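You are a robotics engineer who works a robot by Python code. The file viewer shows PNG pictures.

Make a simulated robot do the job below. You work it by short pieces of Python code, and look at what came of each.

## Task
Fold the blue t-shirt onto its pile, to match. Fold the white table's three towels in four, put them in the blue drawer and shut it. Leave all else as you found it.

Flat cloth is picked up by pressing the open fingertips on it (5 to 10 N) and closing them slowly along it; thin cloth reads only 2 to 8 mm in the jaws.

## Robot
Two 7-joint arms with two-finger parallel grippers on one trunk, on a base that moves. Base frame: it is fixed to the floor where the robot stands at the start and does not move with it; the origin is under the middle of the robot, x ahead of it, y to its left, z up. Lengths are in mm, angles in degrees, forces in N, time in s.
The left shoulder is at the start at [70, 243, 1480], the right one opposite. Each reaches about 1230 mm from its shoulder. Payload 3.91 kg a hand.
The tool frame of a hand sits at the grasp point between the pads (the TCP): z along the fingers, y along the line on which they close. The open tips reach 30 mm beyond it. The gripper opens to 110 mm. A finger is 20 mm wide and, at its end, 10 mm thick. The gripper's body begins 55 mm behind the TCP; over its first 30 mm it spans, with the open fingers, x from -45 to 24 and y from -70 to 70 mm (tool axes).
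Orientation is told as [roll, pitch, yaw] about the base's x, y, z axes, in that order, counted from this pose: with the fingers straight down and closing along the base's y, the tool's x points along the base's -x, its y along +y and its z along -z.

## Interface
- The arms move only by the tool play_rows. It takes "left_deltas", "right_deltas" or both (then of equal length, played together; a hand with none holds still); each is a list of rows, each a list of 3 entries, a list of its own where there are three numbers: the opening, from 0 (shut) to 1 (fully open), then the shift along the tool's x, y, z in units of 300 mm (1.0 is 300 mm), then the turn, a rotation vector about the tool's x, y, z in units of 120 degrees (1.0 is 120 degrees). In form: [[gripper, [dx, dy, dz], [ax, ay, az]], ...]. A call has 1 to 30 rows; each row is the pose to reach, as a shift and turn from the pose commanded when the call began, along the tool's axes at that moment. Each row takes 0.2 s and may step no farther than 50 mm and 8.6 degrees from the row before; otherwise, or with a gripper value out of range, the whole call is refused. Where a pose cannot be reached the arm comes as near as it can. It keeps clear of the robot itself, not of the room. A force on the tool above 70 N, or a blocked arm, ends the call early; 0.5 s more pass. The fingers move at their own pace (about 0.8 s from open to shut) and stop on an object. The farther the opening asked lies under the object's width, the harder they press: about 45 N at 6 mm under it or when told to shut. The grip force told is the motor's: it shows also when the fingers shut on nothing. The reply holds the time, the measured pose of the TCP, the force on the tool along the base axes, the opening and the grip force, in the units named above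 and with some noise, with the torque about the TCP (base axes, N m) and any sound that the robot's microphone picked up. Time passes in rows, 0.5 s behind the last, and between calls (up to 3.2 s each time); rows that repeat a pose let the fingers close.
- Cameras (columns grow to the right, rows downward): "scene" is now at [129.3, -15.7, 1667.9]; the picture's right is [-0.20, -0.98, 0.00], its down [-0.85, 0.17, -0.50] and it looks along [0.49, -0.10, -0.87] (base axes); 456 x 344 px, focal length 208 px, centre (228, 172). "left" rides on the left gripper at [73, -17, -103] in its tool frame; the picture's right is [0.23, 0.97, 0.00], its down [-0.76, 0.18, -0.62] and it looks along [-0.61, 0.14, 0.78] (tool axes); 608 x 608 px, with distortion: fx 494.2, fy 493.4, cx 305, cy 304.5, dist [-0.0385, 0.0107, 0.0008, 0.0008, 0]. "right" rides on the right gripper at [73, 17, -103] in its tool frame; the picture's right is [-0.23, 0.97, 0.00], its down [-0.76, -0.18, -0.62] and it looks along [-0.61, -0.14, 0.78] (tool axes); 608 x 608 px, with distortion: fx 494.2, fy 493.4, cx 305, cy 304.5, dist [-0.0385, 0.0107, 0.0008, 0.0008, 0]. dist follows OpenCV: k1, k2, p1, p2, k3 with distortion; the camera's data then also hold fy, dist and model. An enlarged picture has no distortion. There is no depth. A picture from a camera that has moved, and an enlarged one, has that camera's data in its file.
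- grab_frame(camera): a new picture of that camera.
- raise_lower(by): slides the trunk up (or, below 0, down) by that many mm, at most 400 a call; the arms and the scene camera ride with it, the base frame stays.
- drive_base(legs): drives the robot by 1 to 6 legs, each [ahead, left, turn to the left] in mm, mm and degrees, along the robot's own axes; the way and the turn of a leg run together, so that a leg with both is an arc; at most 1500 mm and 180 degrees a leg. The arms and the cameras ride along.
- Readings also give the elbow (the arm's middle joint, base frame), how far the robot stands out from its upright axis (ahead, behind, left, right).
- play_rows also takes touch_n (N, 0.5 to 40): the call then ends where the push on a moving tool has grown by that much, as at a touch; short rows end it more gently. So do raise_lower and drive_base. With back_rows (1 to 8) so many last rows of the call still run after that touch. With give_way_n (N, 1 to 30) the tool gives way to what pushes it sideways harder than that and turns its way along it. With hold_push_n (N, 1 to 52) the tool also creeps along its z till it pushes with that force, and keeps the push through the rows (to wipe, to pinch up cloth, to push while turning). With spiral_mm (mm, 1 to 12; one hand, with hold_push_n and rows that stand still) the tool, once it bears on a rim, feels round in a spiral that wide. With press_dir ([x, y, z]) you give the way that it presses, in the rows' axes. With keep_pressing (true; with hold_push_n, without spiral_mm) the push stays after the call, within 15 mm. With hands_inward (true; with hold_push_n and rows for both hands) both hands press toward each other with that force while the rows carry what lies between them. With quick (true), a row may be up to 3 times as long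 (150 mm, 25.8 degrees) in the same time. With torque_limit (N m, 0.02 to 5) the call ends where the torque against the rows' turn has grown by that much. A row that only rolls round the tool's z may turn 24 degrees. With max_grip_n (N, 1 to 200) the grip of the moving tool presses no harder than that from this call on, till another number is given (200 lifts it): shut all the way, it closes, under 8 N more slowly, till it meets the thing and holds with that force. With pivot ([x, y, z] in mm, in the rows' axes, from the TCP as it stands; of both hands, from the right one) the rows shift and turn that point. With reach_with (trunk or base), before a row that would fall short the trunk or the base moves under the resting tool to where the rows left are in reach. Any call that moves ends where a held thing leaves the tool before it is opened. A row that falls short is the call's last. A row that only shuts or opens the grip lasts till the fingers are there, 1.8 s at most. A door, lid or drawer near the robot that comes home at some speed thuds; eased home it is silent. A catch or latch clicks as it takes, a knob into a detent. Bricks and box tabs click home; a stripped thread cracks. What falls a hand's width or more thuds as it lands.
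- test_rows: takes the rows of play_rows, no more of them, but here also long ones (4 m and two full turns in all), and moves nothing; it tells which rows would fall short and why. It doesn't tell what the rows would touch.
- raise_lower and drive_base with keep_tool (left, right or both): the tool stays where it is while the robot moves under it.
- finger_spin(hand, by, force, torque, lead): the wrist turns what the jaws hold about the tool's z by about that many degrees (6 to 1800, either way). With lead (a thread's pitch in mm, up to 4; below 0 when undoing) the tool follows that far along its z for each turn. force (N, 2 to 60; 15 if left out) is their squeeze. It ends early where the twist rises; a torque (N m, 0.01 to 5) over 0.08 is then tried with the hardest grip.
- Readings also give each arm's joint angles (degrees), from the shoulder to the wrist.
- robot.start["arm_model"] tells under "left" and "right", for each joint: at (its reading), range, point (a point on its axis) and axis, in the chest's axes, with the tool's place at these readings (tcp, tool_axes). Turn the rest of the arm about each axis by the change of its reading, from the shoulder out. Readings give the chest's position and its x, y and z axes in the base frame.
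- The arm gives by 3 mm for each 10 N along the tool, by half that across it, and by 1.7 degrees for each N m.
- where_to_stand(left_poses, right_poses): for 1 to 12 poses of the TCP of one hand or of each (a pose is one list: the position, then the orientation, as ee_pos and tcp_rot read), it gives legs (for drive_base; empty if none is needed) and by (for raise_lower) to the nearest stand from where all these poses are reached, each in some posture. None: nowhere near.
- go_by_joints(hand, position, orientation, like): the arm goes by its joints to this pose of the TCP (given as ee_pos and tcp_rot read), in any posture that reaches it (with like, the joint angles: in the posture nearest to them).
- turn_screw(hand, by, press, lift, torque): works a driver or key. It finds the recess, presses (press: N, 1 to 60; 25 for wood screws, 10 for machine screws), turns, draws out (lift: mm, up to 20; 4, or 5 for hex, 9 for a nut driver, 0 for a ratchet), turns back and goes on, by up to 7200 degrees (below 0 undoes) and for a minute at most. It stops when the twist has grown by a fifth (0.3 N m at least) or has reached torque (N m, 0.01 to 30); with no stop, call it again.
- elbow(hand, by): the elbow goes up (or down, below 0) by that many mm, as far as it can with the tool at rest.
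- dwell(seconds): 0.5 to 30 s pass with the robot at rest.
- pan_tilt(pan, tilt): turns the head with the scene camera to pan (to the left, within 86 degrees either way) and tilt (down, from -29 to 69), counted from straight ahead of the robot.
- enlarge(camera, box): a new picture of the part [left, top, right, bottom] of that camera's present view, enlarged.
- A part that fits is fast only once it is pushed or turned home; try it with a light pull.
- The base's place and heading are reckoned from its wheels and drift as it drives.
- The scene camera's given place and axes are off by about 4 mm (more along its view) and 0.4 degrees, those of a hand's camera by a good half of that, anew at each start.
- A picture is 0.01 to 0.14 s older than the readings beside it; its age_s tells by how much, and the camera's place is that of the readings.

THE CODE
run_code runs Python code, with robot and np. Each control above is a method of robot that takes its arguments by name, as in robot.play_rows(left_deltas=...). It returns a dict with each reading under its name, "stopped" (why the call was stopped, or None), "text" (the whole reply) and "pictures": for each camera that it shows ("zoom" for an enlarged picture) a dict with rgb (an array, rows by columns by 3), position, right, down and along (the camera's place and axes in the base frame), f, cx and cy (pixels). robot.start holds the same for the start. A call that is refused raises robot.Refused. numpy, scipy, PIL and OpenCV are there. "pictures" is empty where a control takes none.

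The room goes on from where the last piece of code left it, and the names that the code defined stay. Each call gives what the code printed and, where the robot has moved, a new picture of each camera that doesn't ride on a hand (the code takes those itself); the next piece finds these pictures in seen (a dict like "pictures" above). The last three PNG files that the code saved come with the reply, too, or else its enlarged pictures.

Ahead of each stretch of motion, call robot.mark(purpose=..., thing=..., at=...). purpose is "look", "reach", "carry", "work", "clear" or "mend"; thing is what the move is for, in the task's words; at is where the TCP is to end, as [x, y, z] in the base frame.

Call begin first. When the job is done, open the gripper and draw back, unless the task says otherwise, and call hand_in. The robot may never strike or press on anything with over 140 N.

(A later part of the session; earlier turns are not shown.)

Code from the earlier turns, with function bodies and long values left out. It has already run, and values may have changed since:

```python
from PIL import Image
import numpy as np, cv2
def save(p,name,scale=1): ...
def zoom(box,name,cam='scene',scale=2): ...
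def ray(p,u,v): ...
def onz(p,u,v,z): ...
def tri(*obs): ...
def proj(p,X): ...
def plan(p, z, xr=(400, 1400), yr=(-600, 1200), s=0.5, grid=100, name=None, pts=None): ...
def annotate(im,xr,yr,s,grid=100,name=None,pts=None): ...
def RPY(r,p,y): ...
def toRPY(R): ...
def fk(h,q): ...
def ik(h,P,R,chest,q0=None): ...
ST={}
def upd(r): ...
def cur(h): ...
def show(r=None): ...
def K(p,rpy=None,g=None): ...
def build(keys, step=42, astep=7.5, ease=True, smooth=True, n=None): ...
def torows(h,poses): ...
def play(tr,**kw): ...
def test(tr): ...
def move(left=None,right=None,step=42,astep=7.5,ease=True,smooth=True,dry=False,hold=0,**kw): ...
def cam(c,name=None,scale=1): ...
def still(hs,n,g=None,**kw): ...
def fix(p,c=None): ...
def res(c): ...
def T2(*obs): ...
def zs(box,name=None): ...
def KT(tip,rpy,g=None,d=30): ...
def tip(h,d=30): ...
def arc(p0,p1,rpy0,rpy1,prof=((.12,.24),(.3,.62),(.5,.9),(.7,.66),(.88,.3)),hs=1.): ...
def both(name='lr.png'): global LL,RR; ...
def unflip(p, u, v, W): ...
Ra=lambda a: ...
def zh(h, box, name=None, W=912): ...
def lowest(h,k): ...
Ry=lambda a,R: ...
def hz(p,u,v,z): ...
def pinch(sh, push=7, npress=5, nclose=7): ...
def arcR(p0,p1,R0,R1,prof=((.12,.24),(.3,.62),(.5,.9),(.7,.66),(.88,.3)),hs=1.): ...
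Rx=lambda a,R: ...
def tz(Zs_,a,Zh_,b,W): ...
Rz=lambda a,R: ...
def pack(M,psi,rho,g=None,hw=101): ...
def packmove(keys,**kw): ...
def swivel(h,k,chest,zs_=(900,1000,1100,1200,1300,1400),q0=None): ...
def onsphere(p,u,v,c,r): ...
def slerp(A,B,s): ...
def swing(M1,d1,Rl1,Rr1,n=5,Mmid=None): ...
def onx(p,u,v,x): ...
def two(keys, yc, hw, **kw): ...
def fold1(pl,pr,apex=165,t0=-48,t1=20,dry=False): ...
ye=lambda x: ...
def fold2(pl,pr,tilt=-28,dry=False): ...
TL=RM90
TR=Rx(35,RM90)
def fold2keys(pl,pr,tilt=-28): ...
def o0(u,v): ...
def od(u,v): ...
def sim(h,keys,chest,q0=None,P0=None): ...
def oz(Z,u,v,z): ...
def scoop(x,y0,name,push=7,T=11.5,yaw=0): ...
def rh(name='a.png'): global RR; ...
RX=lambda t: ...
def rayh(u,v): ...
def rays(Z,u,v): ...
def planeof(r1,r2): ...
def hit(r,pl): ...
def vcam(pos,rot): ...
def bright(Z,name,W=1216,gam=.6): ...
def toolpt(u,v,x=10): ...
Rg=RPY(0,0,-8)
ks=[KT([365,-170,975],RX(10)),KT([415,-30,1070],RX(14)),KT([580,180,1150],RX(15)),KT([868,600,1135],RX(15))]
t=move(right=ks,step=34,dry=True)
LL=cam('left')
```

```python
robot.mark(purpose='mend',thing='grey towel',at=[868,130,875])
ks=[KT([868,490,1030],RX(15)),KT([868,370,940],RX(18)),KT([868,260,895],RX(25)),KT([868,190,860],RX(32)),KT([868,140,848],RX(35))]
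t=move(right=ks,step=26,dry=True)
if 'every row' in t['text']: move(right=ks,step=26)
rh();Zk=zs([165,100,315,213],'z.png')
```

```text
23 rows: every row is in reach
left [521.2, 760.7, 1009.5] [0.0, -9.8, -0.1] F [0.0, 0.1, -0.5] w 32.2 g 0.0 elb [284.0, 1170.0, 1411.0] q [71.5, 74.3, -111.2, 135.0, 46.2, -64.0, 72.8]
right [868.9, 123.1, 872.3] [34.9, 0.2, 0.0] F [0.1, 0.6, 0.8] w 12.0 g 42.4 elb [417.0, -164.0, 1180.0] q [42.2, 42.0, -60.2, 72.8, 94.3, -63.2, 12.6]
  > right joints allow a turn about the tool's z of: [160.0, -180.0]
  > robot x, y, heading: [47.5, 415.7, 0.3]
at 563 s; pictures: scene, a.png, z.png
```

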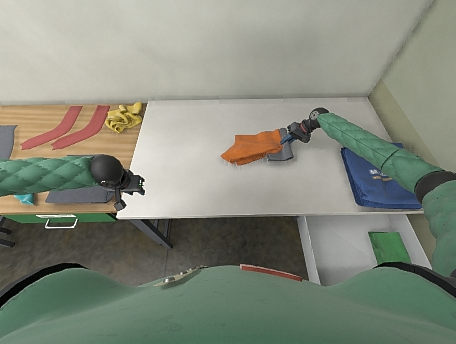

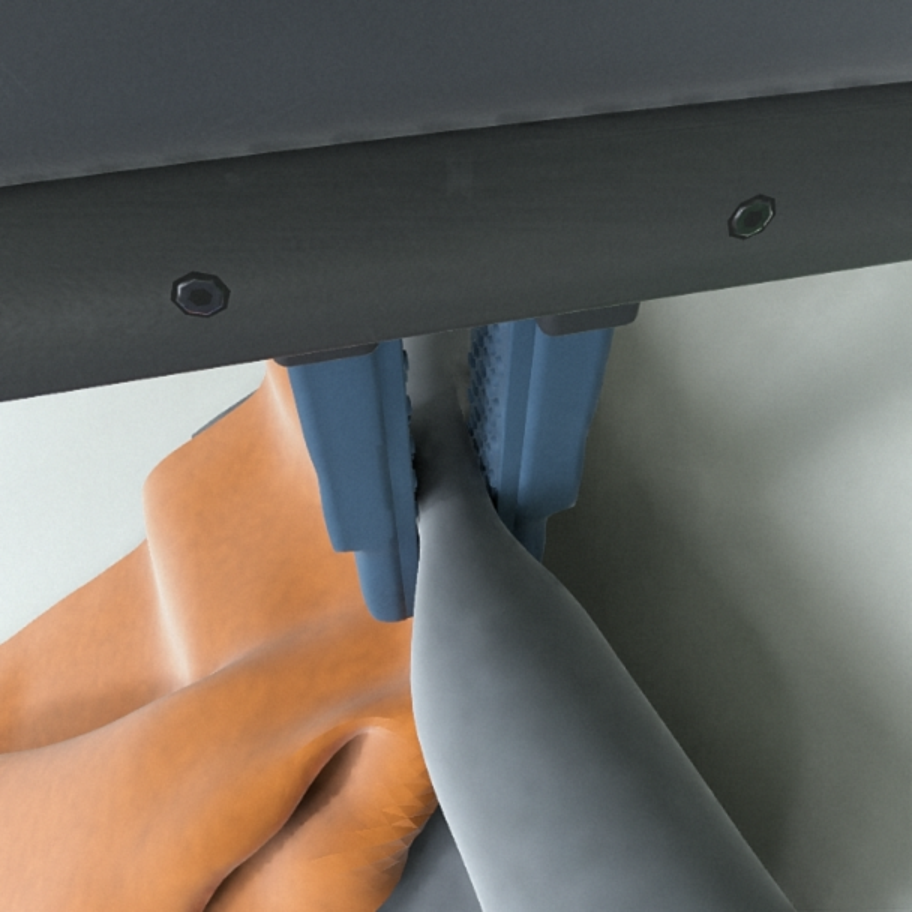

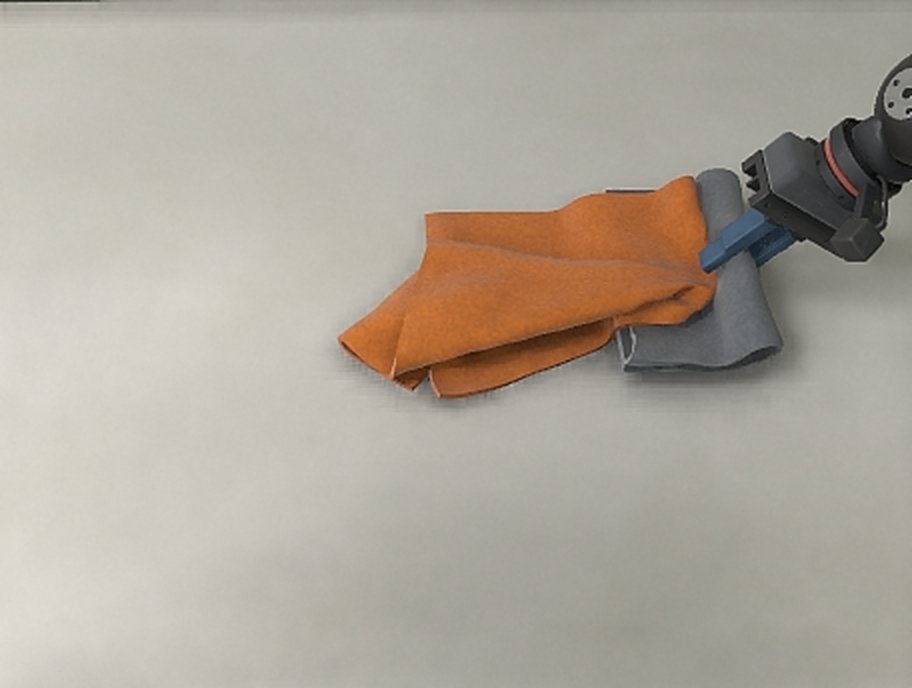

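```python
Zk=zs([210,115,305,187],'z.png')
Image.fromarray(np.array(plan(Zk,824,xr=(720,1020),yr=(80,560),s=2,grid=50))).save('p.png')
c=oz(zs([165,100,315,213]),427,213,823);print(c)
ks=[KT([740,600,960],RPY(0,-5,-45),.34),KT([c[0]-12,c[1]-18,868],TL,.38)]
robot.mark(purpose='mend',thing='orange towel',at=[c[0]-12,c[1]-18,898])
t=move(left=ks,dry=True)
if 'every row' in t['text']: move(left=ks)
LL=cam('left');Image.fromarray(LL['rgb'][::-1,::-1]).resize((912,912)).save('l.png')
```

```text
[956.1 382.  823. ]
16 rows: every row is in reach
left [944.5, 361.7, 898.2] [0.1, -0.1, -89.8] F [0.1, 0.4, -0.2] w 41.2 g 0.0 elb [632.0, 704.0, 1312.0] q [73.1, 8.6, -106.8, 58.1, 84.7, -64.4, -36.4]
right [869.2, 120.9, 872.0] [35.0, 0.2, 0.0] F [-0.2, 0.8, 0.6] w 12.0 g 42.8 elb [415.0, -168.0, 1181.0] q [42.2, 42.5, -60.2, 73.9, 94.0, -63.0, 13.3]
  > left joints allow a turn about the tool's z of: [130.0, -210.0]
  > robot x, y, heading: [47.5, 415.7, 0.3]
at 567 s; pictures: scene, z.png, p.png, l.png
```

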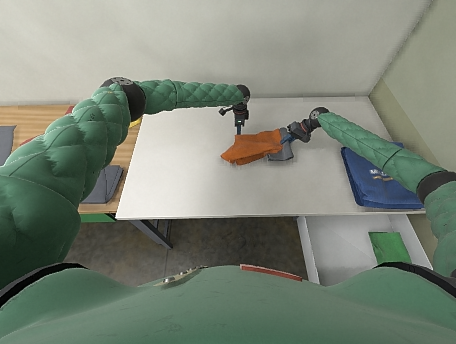

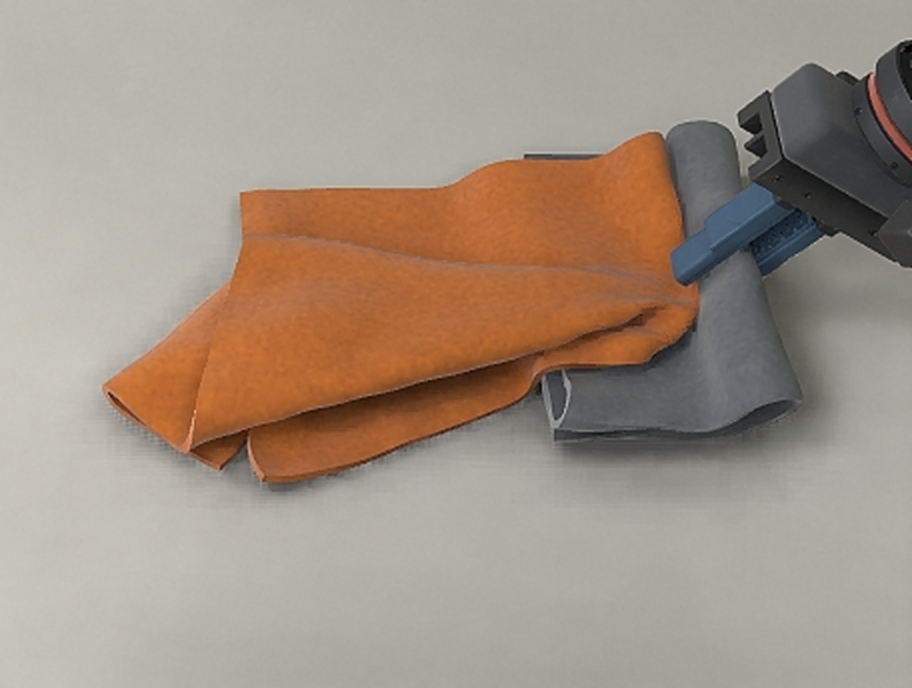

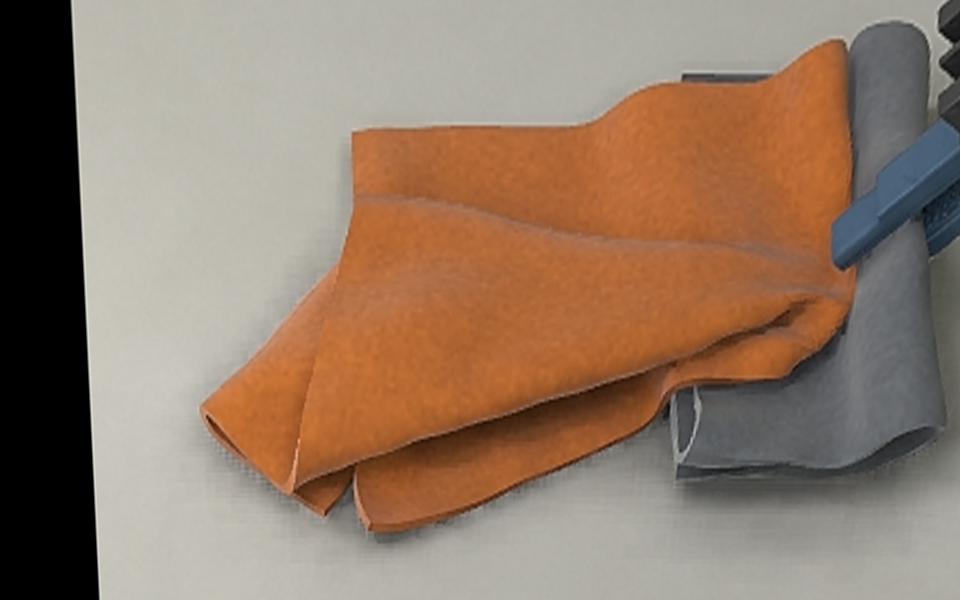

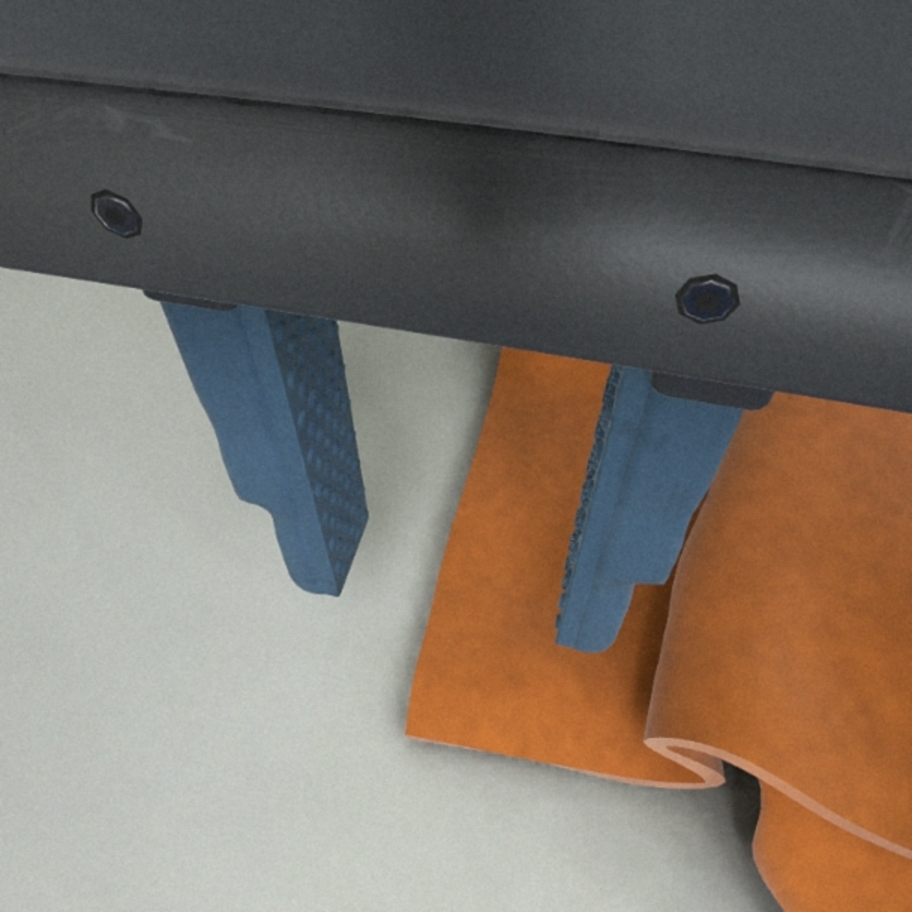

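```python
c=hz(LL,407/1.5,737/1.5,823);print(c,hz(LL,470/1.5,460/1.5,823),hz(LL,648/1.5,740/1.5,838))
move(left=[KT([c[0]-9,c[1]-20,828],Ry(3,TL),.31)],step=20)
pinch({'left':[-14,0,0]},push=6,npress=4,nclose=6)
LL=cam('left');Image.fromarray(LL['rgb'][::-1,::-1]).resize((912,912)).save('l.png')
```

```text
[951.  382.5 823. ] [954.8 297.1 823. ] [897.8 375.5 838. ]
left [944.4, 363.5, 857.9] [-3.1, 0.0, -90.1] F [0.2, 0.5, -0.3] w 35.9 g 0.1 elb [623.0, 678.0, 1285.0] q [69.9, 5.8, -106.5, 50.7, 87.4, -64.8, -42.1]
right [869.1, 121.4, 872.3] [34.9, 0.1, 0.0] F [0.0, 0.1, 0.8] w 12.0 g 42.3 elb [415.0, -167.0, 1181.1] q [42.2, 42.5, -60.2, 73.9, 93.9, -63.0, 13.3]
  > left joints allow a turn about the tool's z of: [120.0, -210.0]
  > robot x, y, heading: [47.5, 415.7, 0.3]
left [930.4, 362.4, 852.7] [-3.1, 0.1, -90.3] F [0.6, 2.2, 7.8] w 5.1 g 13.1 elb [622.0, 686.0, 1282.0] q [69.6, 6.6, -106.6, 53.2, 86.2, -64.7, -40.3]
right [869.1, 121.3, 872.3] [35.0, 0.1, 0.0] F [-0.1, 0.4, 0.8] w 12.0 g 42.2 elb [415.0, -167.0, 1181.1] q [42.2, 42.4, -60.2, 73.7, 94.0, -63.0, 13.2]
  > left joints allow a turn about the tool's z of: [130.0, -210.0]
  > robot x, y, heading: [47.5, 415.7, 0.3]
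at 571 s; pictures: scene, l.png
```

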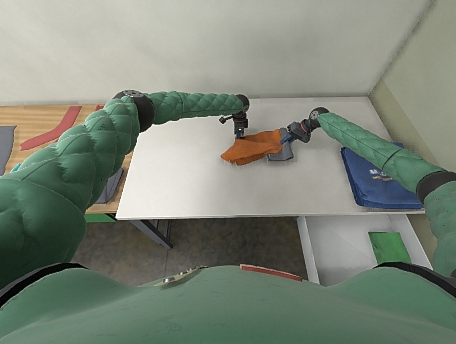

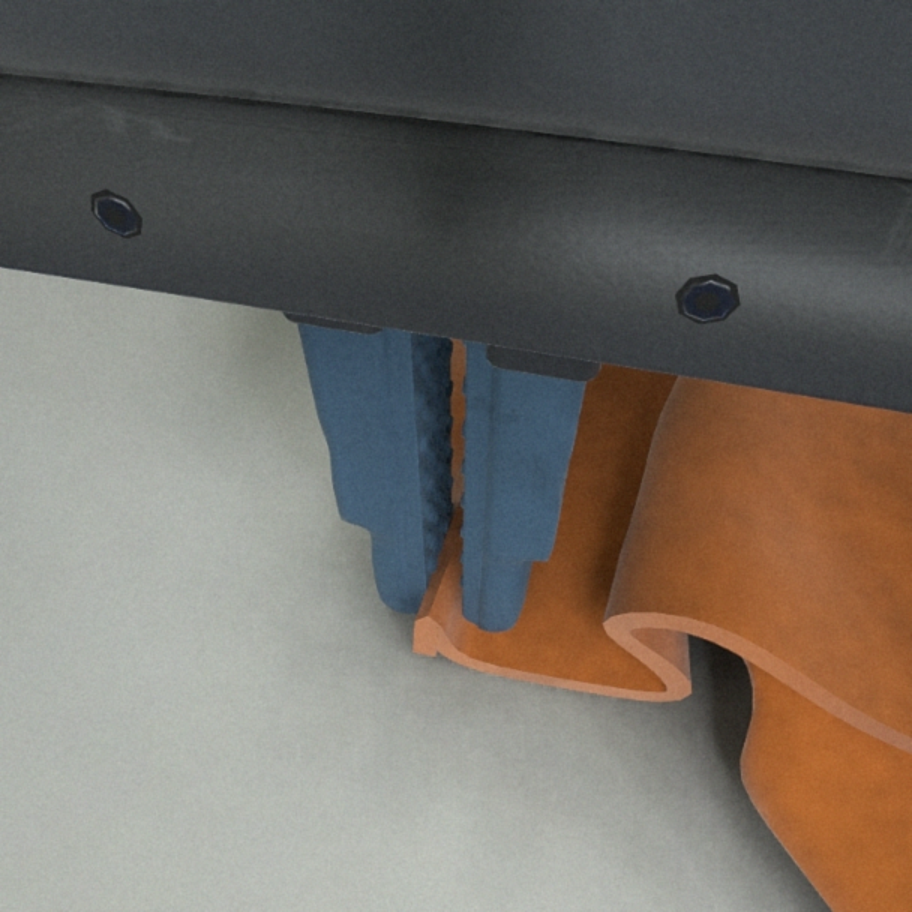

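```python
robot.mark(purpose='mend',thing='orange towel',at=[930,660,890])
P,R=cur('right')
move(right=[(P+R[:,1]*5,R,.21)],hold=1)
ks=[KT([930,400,850],TL),KT([930,520,880],TL),KT([925,670,865],TL)]
t=move(left=ks,step=28,dry=True)
if 'every row' in t['text']: move(left=ks,step=28)
rh();Zk=zs([150,110,310,195],'z.png')
```

```text
left [930.4, 362.4, 852.7] [-3.2, 0.2, -90.3] F [0.9, 1.6, 6.4] w 5.1 g 13.6 elb [622.0, 686.0, 1282.0] q [69.6, 6.6, -106.6, 53.1, 86.2, -64.7, -40.3]
right [869.0, 126.4, 875.1] [35.0, 0.2, 0.1] F [0.2, -0.5, -0.2] w 23.1 g 1.0 elb [416.0, -166.0, 1181.0] q [42.3, 42.3, -60.3, 74.2, 93.8, -63.1, 13.8]
  > right joints allow a turn about the tool's z of: [160.0, -180.0]
  > robot x, y, heading: [47.5, 415.7, 0.3]
13 rows: every row is in reach
left [923.3, 671.2, 892.2] [0.1, 0.0, -89.8] F [0.2, 0.2, -0.2] w 4.9 g 13.0 elb [565.0, 933.0, 1341.0] q [74.1, 34.1, -108.1, 72.5, 84.1, -59.9, -47.7]
right [869.1, 126.9, 875.3] [35.0, 0.2, 0.0] F [0.1, -0.1, -0.4] w 23.0 g 0.1 elb [415.0, -167.0, 1181.0] q [42.3, 42.4, -60.2, 74.2, 93.9, -63.1, 13.7]
  > left joints allow a turn about the tool's z of: [120.0, -220.0]
  > robot x, y, heading: [47.5, 415.7, 0.3]
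at 576 s; pictures: scene, a.png, z.png
```

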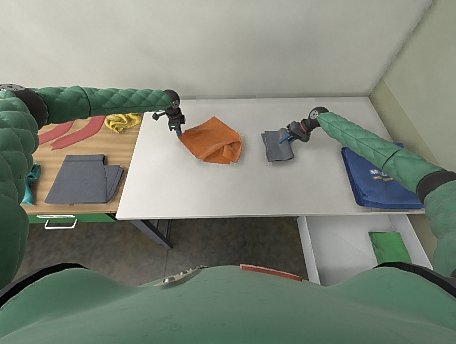

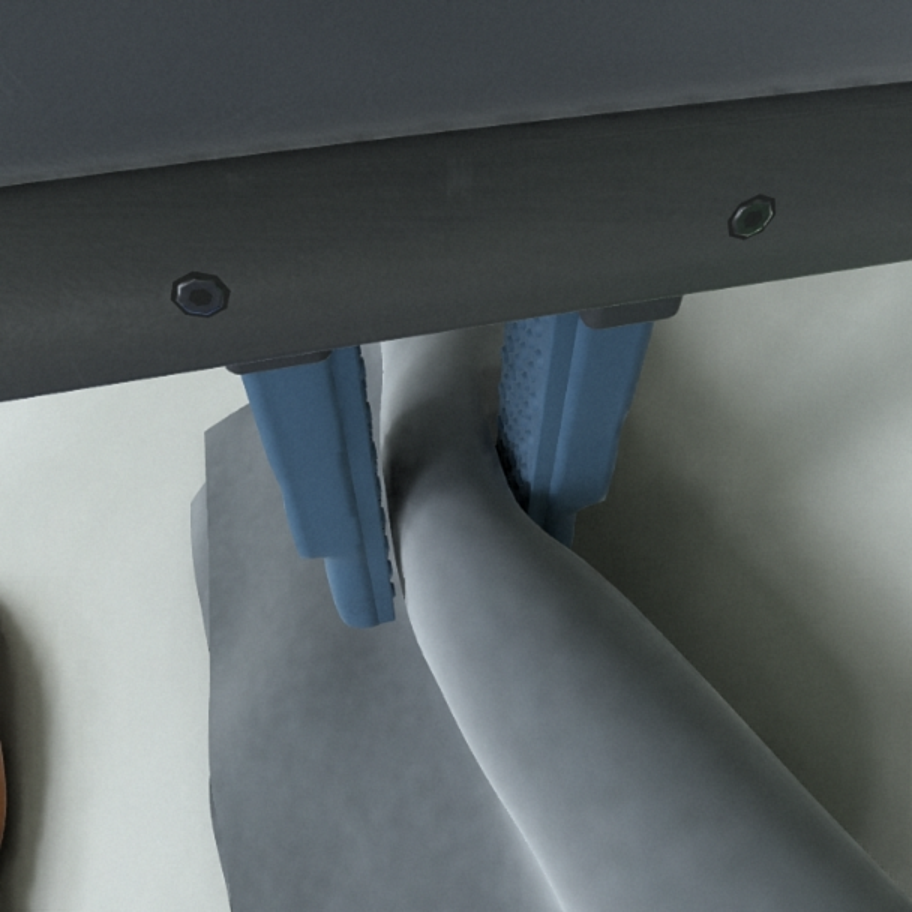

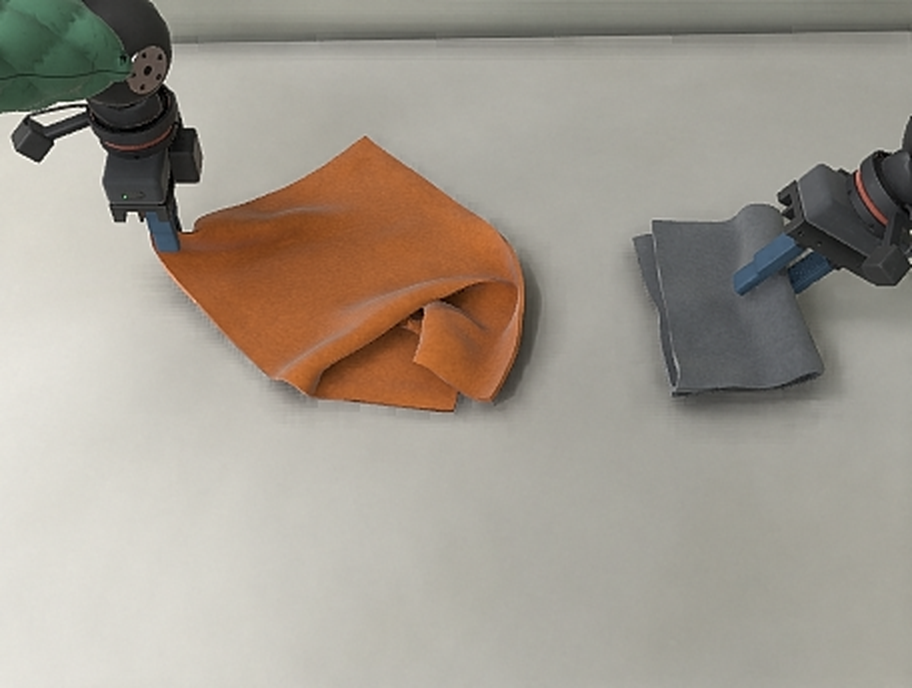

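```python
P,R=cur('right')
robot.mark(purpose='mend',thing='grey towel',at=(P-R[:,1]*5).round().tolist())
move(right=[(P-R[:,1]*5+R[:,2]*3,R,0)],hold=2)
rh();Zk=zs([252,120,307,168],'z.png')
```

```text
left [923.1, 670.6, 892.3] [0.1, 0.1, -89.8] F [0.2, 0.1, -0.2] w 4.9 g 12.4 elb [565.0, 933.0, 1341.0] q [74.1, 34.1, -108.2, 72.5, 84.1, -60.0, -47.7]
right [869.6, 124.7, 870.0] [35.3, 0.0, 0.1] F [0.0, -0.3, 0.0] w 10.3 g 38.6 elb [415.0, -165.0, 1178.0] q [41.9, 42.1, -59.9, 73.5, 94.2, -62.9, 12.7]
  > right joints allow a turn about the tool's z of: [160.0, -180.0]
  > robot x, y, heading: [47.5, 415.7, 0.3]
at 577 s; pictures: scene, a.png, z.png
```

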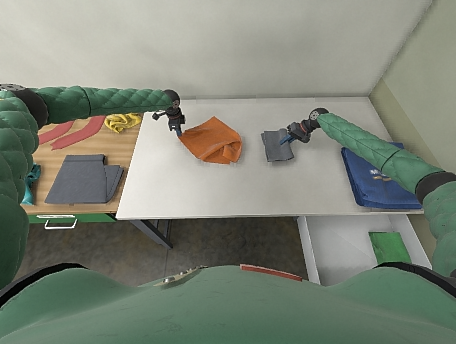

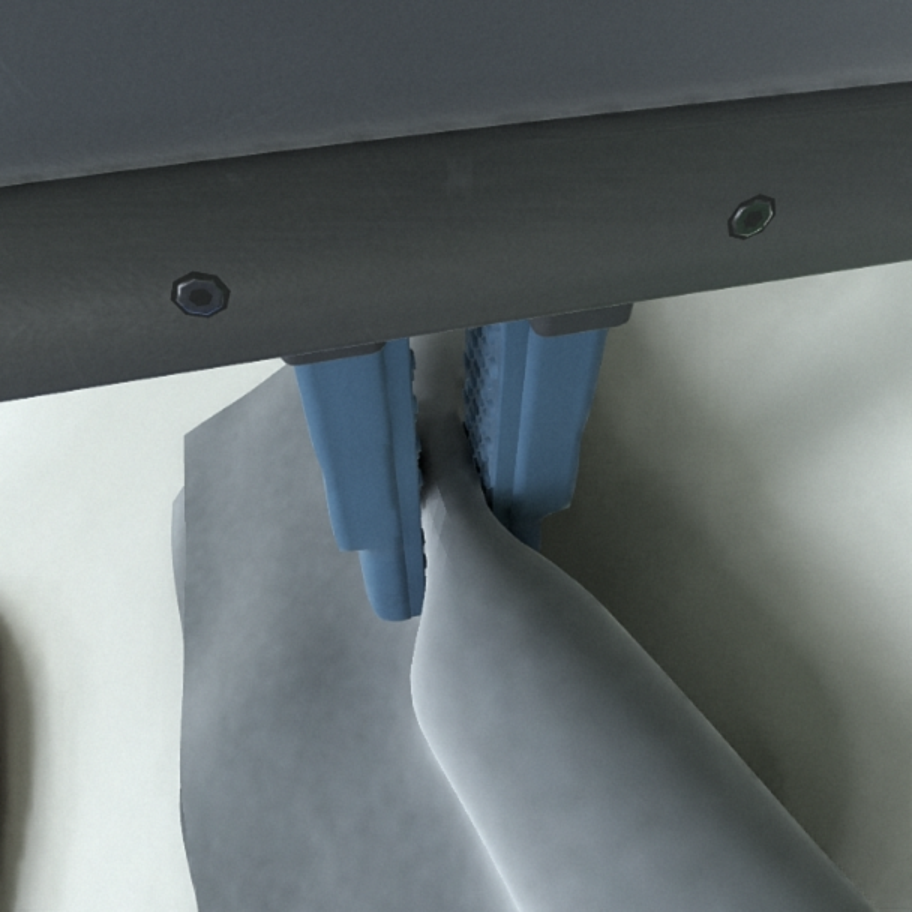

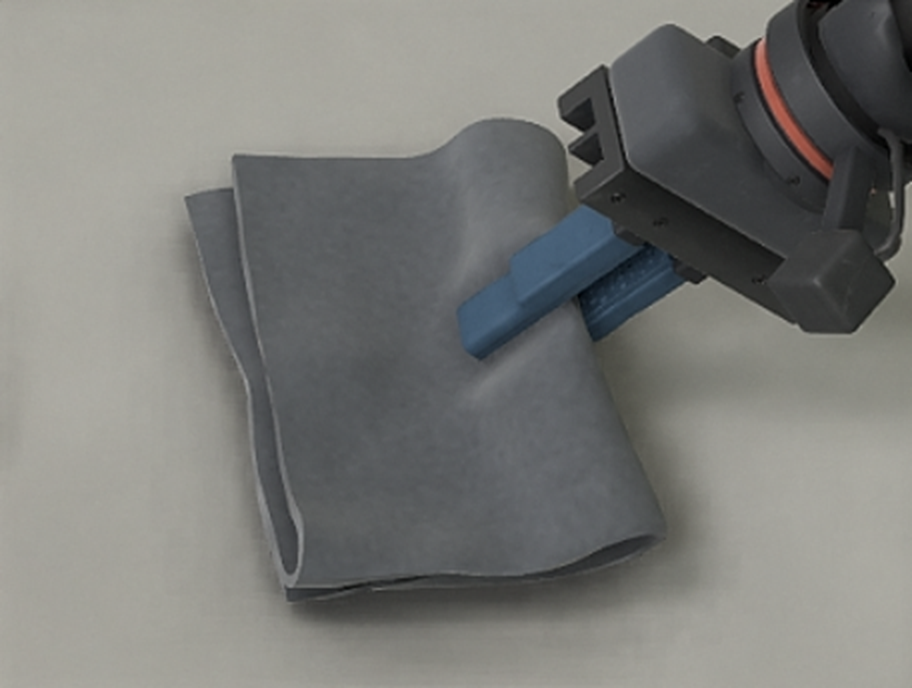

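```python
robot.mark(purpose='carry',thing='grey towel',at=[355,-207,720])
ks=[KT([866,160,895],RX(22)),KT([820,160,980],RX(5)),KT([600,120,1000],RX(-5)),KT([400,50,950],RX(-5)),KT([355,8,850],RX(-3)),KT([355,-35,790],RX(6)),KT([355,-95,748],RX(20)),KT([355,-140,715],RX(32))]
t=move(right=ks[:5],step=34,dry=True)
if 'every row' in t['text']:
    move(right=ks[:5],step=34)
    rh('b.png')
    t=move(right=ks[5:],step=20,astep=6,dry=True)
    if 'every row' in t['text']: move(right=ks[5:],step=20,astep=6)
print(ST['stands out'])
rh();Zk=zs([300,205,420,295],'z.png')
```

```text
23 rows: every row is in reach
left [923.1, 670.3, 892.0] [0.0, 0.1, -89.9] F [0.2, 0.5, -0.4] w 4.9 g 12.7 elb [566.0, 930.0, 1339.0] q [73.8, 33.8, -108.1, 71.6, 84.5, -59.9, -48.3]
right [355.0, 7.8, 881.6] [-3.1, 0.5, 0.2] F [0.3, 0.1, -0.3] w 10.3 g 38.4 elb [183.0, -352.0, 1366.0] q [29.1, 79.9, -89.5, 132.2, 34.4, -60.9, 69.5]
  > right joints allow a turn about the tool's z of: [100.0, -250.0]
  > robot x, y, heading: [47.5, 415.7, 0.3]
12 rows: every row is in reach
left [923.0, 670.7, 892.1] [0.0, 0.1, -89.8] F [0.2, 0.5, -0.3] w 4.9 g 12.7 elb [566.0, 930.0, 1339.0] q [73.8, 33.8, -108.0, 71.5, 84.5, -59.9, -48.4]
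right [355.3, -155.7, 741.2] [32.0, -0.2, -0.2] F [0.1, 0.1, -0.2] w 10.1 g 38.3 elb [161.0, -353.0, 1361.0] q [18.7, 80.4, -86.4, 96.0, 132.7, -25.5, -34.2]
  > right joints allow a turn about the tool's z of: [230.0, -140.0]
  > robot x, y, heading: [47.5, 415.7, 0.3]
[940.0, 270.0, 600.0, 850.0]
at 585 s; pictures: scene, b.png, a.png, z.png
```

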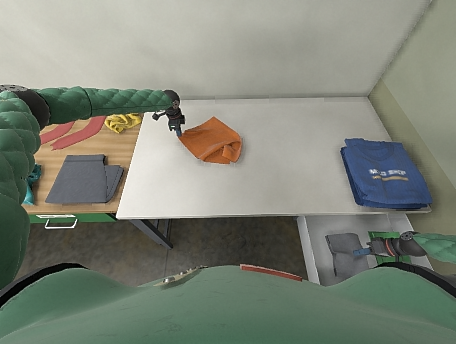

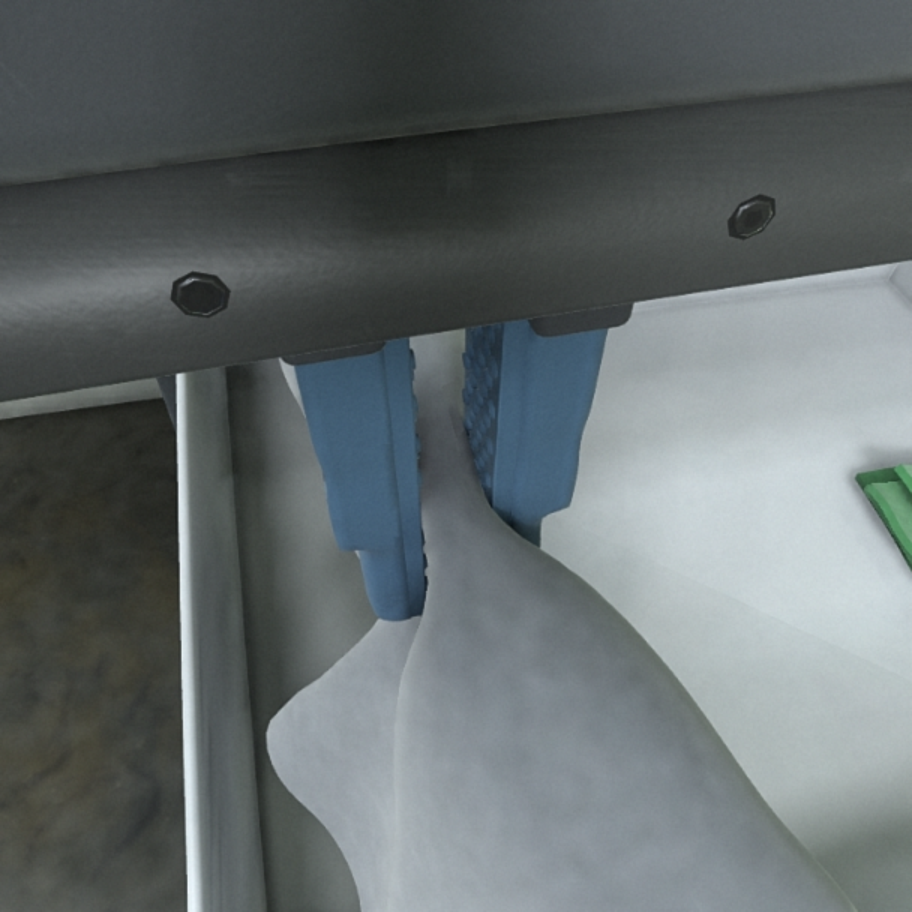

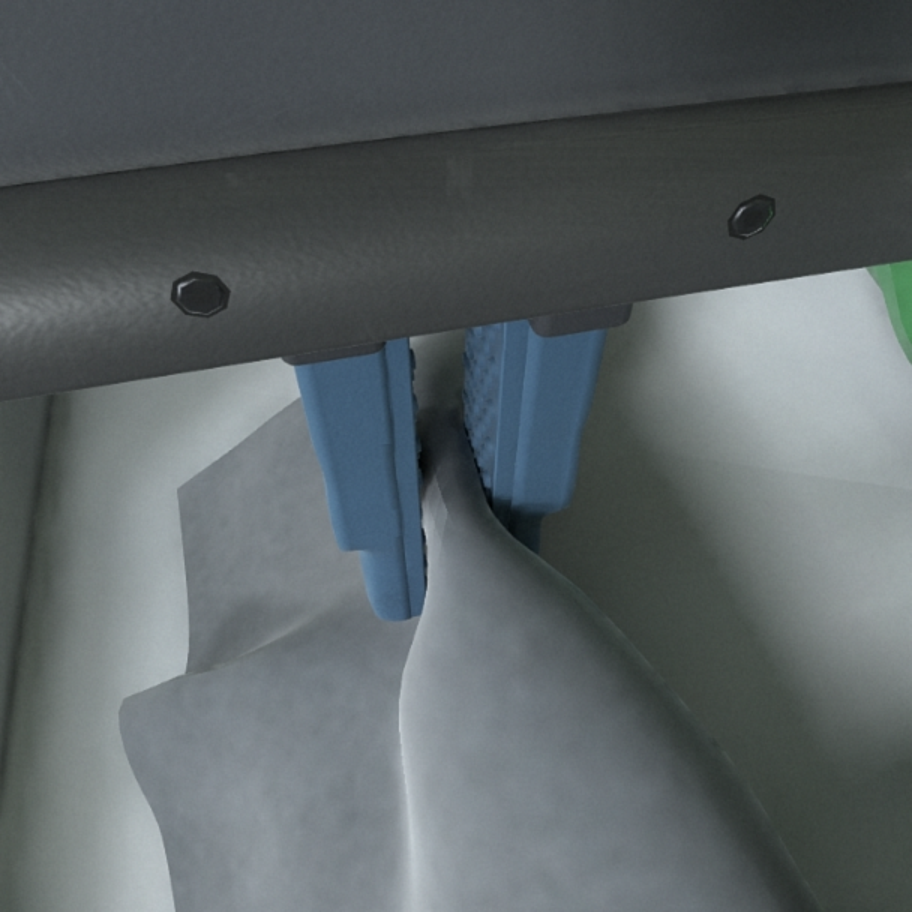

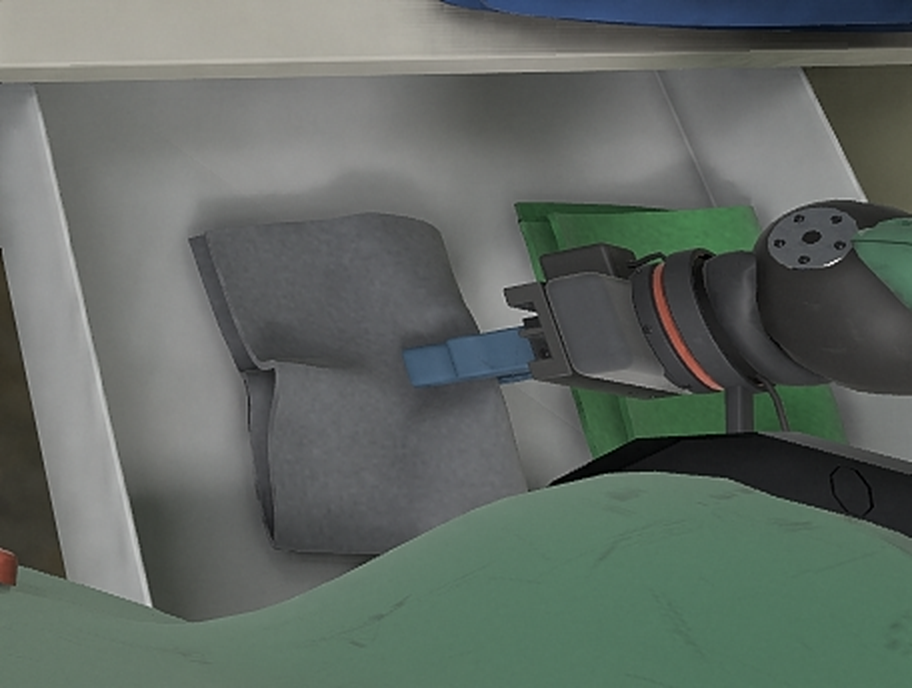

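```python
move(right=[KT([355,-165,698],RX(37)),KT([355,-195,694],RX(38))],step=14,astep=5)
print(ST['stands out'])
rh();Zk=zs([318,222,388,282],'z.png')
```

```text
left [923.1, 670.4, 892.3] [0.0, 0.1, -89.8] F [0.3, 0.6, -0.4] w 4.9 g 12.5 elb [566.0, 931.0, 1339.0] q [73.9, 33.8, -108.0, 71.6, 84.5, -60.0, -48.4]
right [355.2, -213.3, 717.6] [37.9, 0.0, 0.2] F [-0.1, 0.5, 1.4] w 10.3 g 39.1 elb [162.0, -347.0, 1336.0] q [14.9, 77.9, -82.9, 84.5, 149.2, -37.0, -52.3]
  > right joints allow a turn about the tool's z of: [230.0, -130.0]
  > robot x, y, heading: [47.5, 415.8, 0.3]
[940.0, 270.0, 600.0, 850.0]
at 587 s; pictures: scene, a.png, z.png
```

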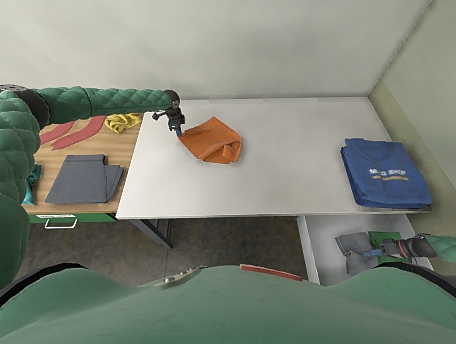

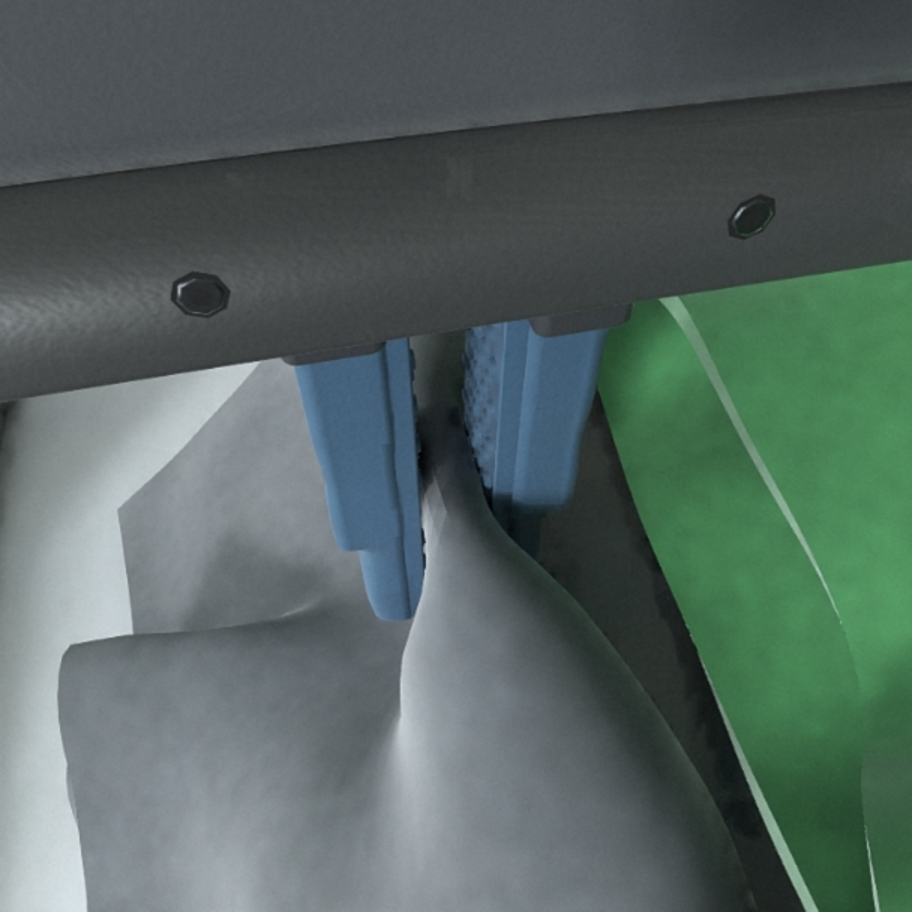

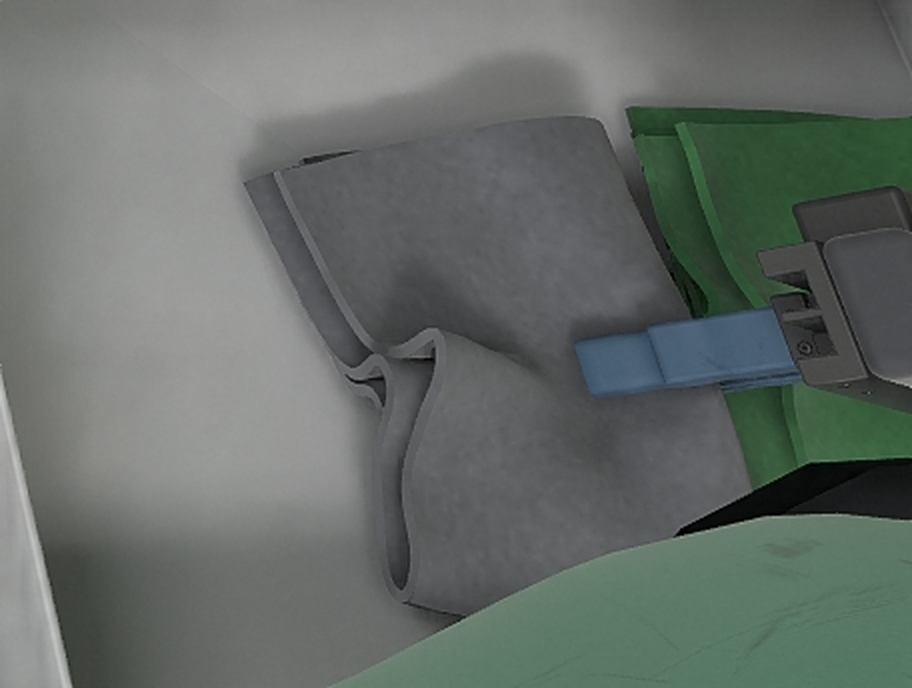

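```python
P,R=cur('right')
robot.mark(purpose='clear',thing='grey towel',at=[370,-190,850])
move(right=[(P+R[:,1]*7,R,.25)],hold=1)
ks=[(P+R[:,1]*9-R[:,2]*52,R,.27),KT([365,-200,790],RX(18),.3),KT([385,-150,800],RX(5),.3)]
t=move(right=ks,step=26,dry=True)
if 'every row' in t['text']: move(right=ks,step=26)
print(ST['stands out'])
rh();Zk=zs([318,222,388,282],'z.png')
```

```text
left [923.0, 670.4, 892.3] [0.0, 0.1, -89.9] F [0.4, 0.5, -0.4] w 4.9 g 12.7 elb [566.0, 931.0, 1339.0] q [73.9, 33.8, -108.0, 71.6, 84.5, -60.0, -48.4]
right [354.9, -207.9, 721.7] [37.9, 0.1, 0.1] F [-0.3, -0.3, -0.3] w 27.3 g 0.0 elb [161.0, -348.0, 1340.0] q [15.1, 78.3, -82.9, 85.6, 148.7, -36.4, -51.5]
  > right joints allow a turn about the tool's z of: [230.0, -130.0]
  > robot x, y, heading: [47.5, 415.7, 0.3]
9 rows: every row is in reach
left [923.1, 670.2, 892.4] [0.1, 0.1, -89.9] F [0.1, 0.3, -0.3] w 4.9 g 12.9 elb [566.0, 931.0, 1339.0] q [73.9, 33.8, -108.0, 71.7, 84.5, -60.0, -48.3]
right [384.4, -152.9, 829.9] [5.2, -0.4, 0.0] F [-0.1, 0.2, 0.4] w 31.3 g 0.1 elb [147.0, -365.0, 1423.0] q [21.9, 87.2, -82.3, 114.7, 55.8, -35.4, 42.2]
  > right joints allow a turn about the tool's z of: [130.0, -210.0]
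  > robot x, y, heading: [47.5, 415.7, 0.3]
[940.0, 270.0, 610.0, 860.0]
at 590 s; pictures: scene, a.png, z.png
```

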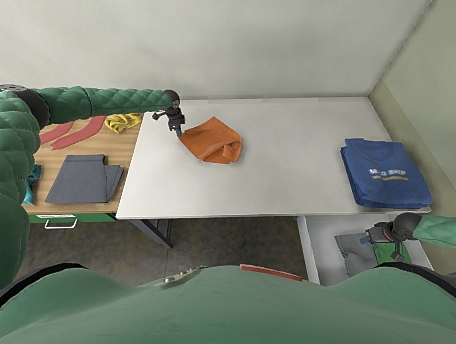

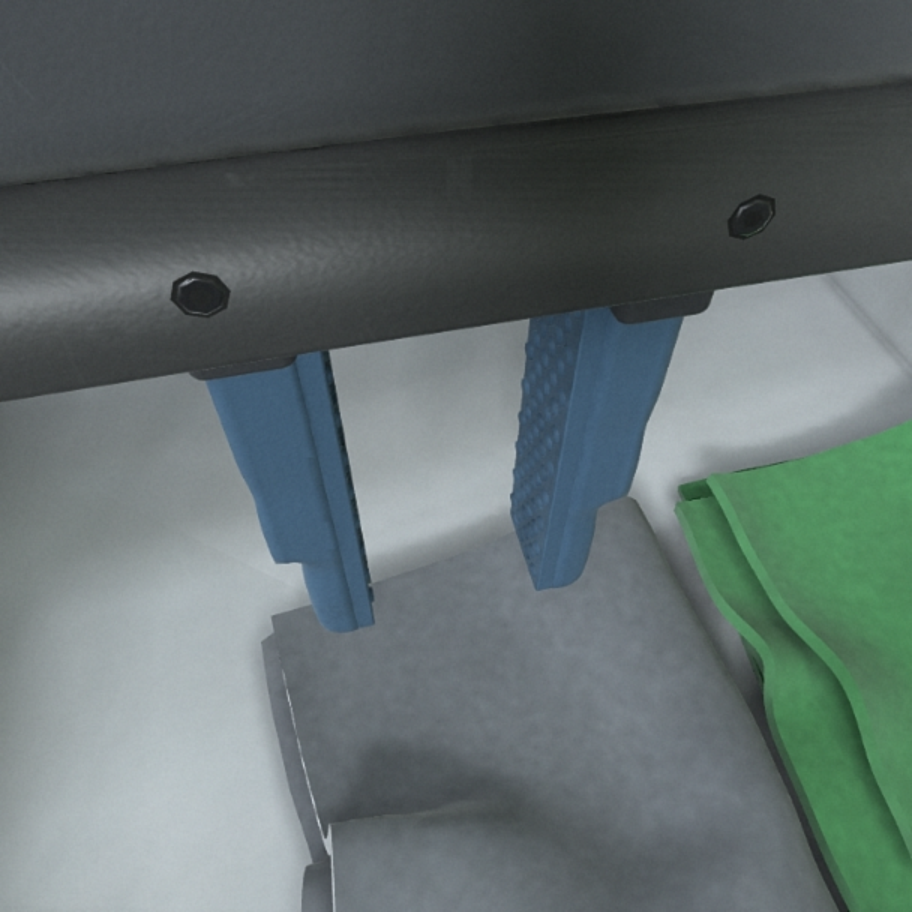

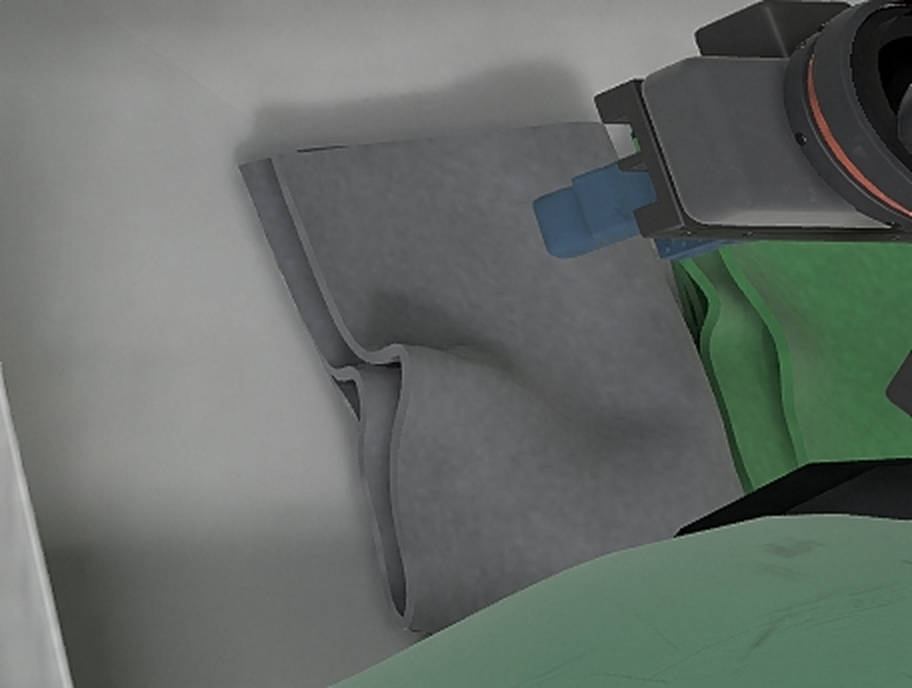

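```python
Zk=zs([165,105,255,173],'z.png')
Image.fromarray(np.array(plan(Zk,824,xr=(720,1150),yr=(300,740),s=2,grid=50))).save('p.png')
print(TL.round(2),TR.round(2))
```

```text
[[-0.  1.  0.]
 [ 1.  0.  0.]
 [ 0.  0. -1.]] [[-0.    1.    0.  ]
 [ 0.82  0.    0.57]
 [ 0.57  0.   -0.82]]
at 590 s; pictures: z.png, p.png
```

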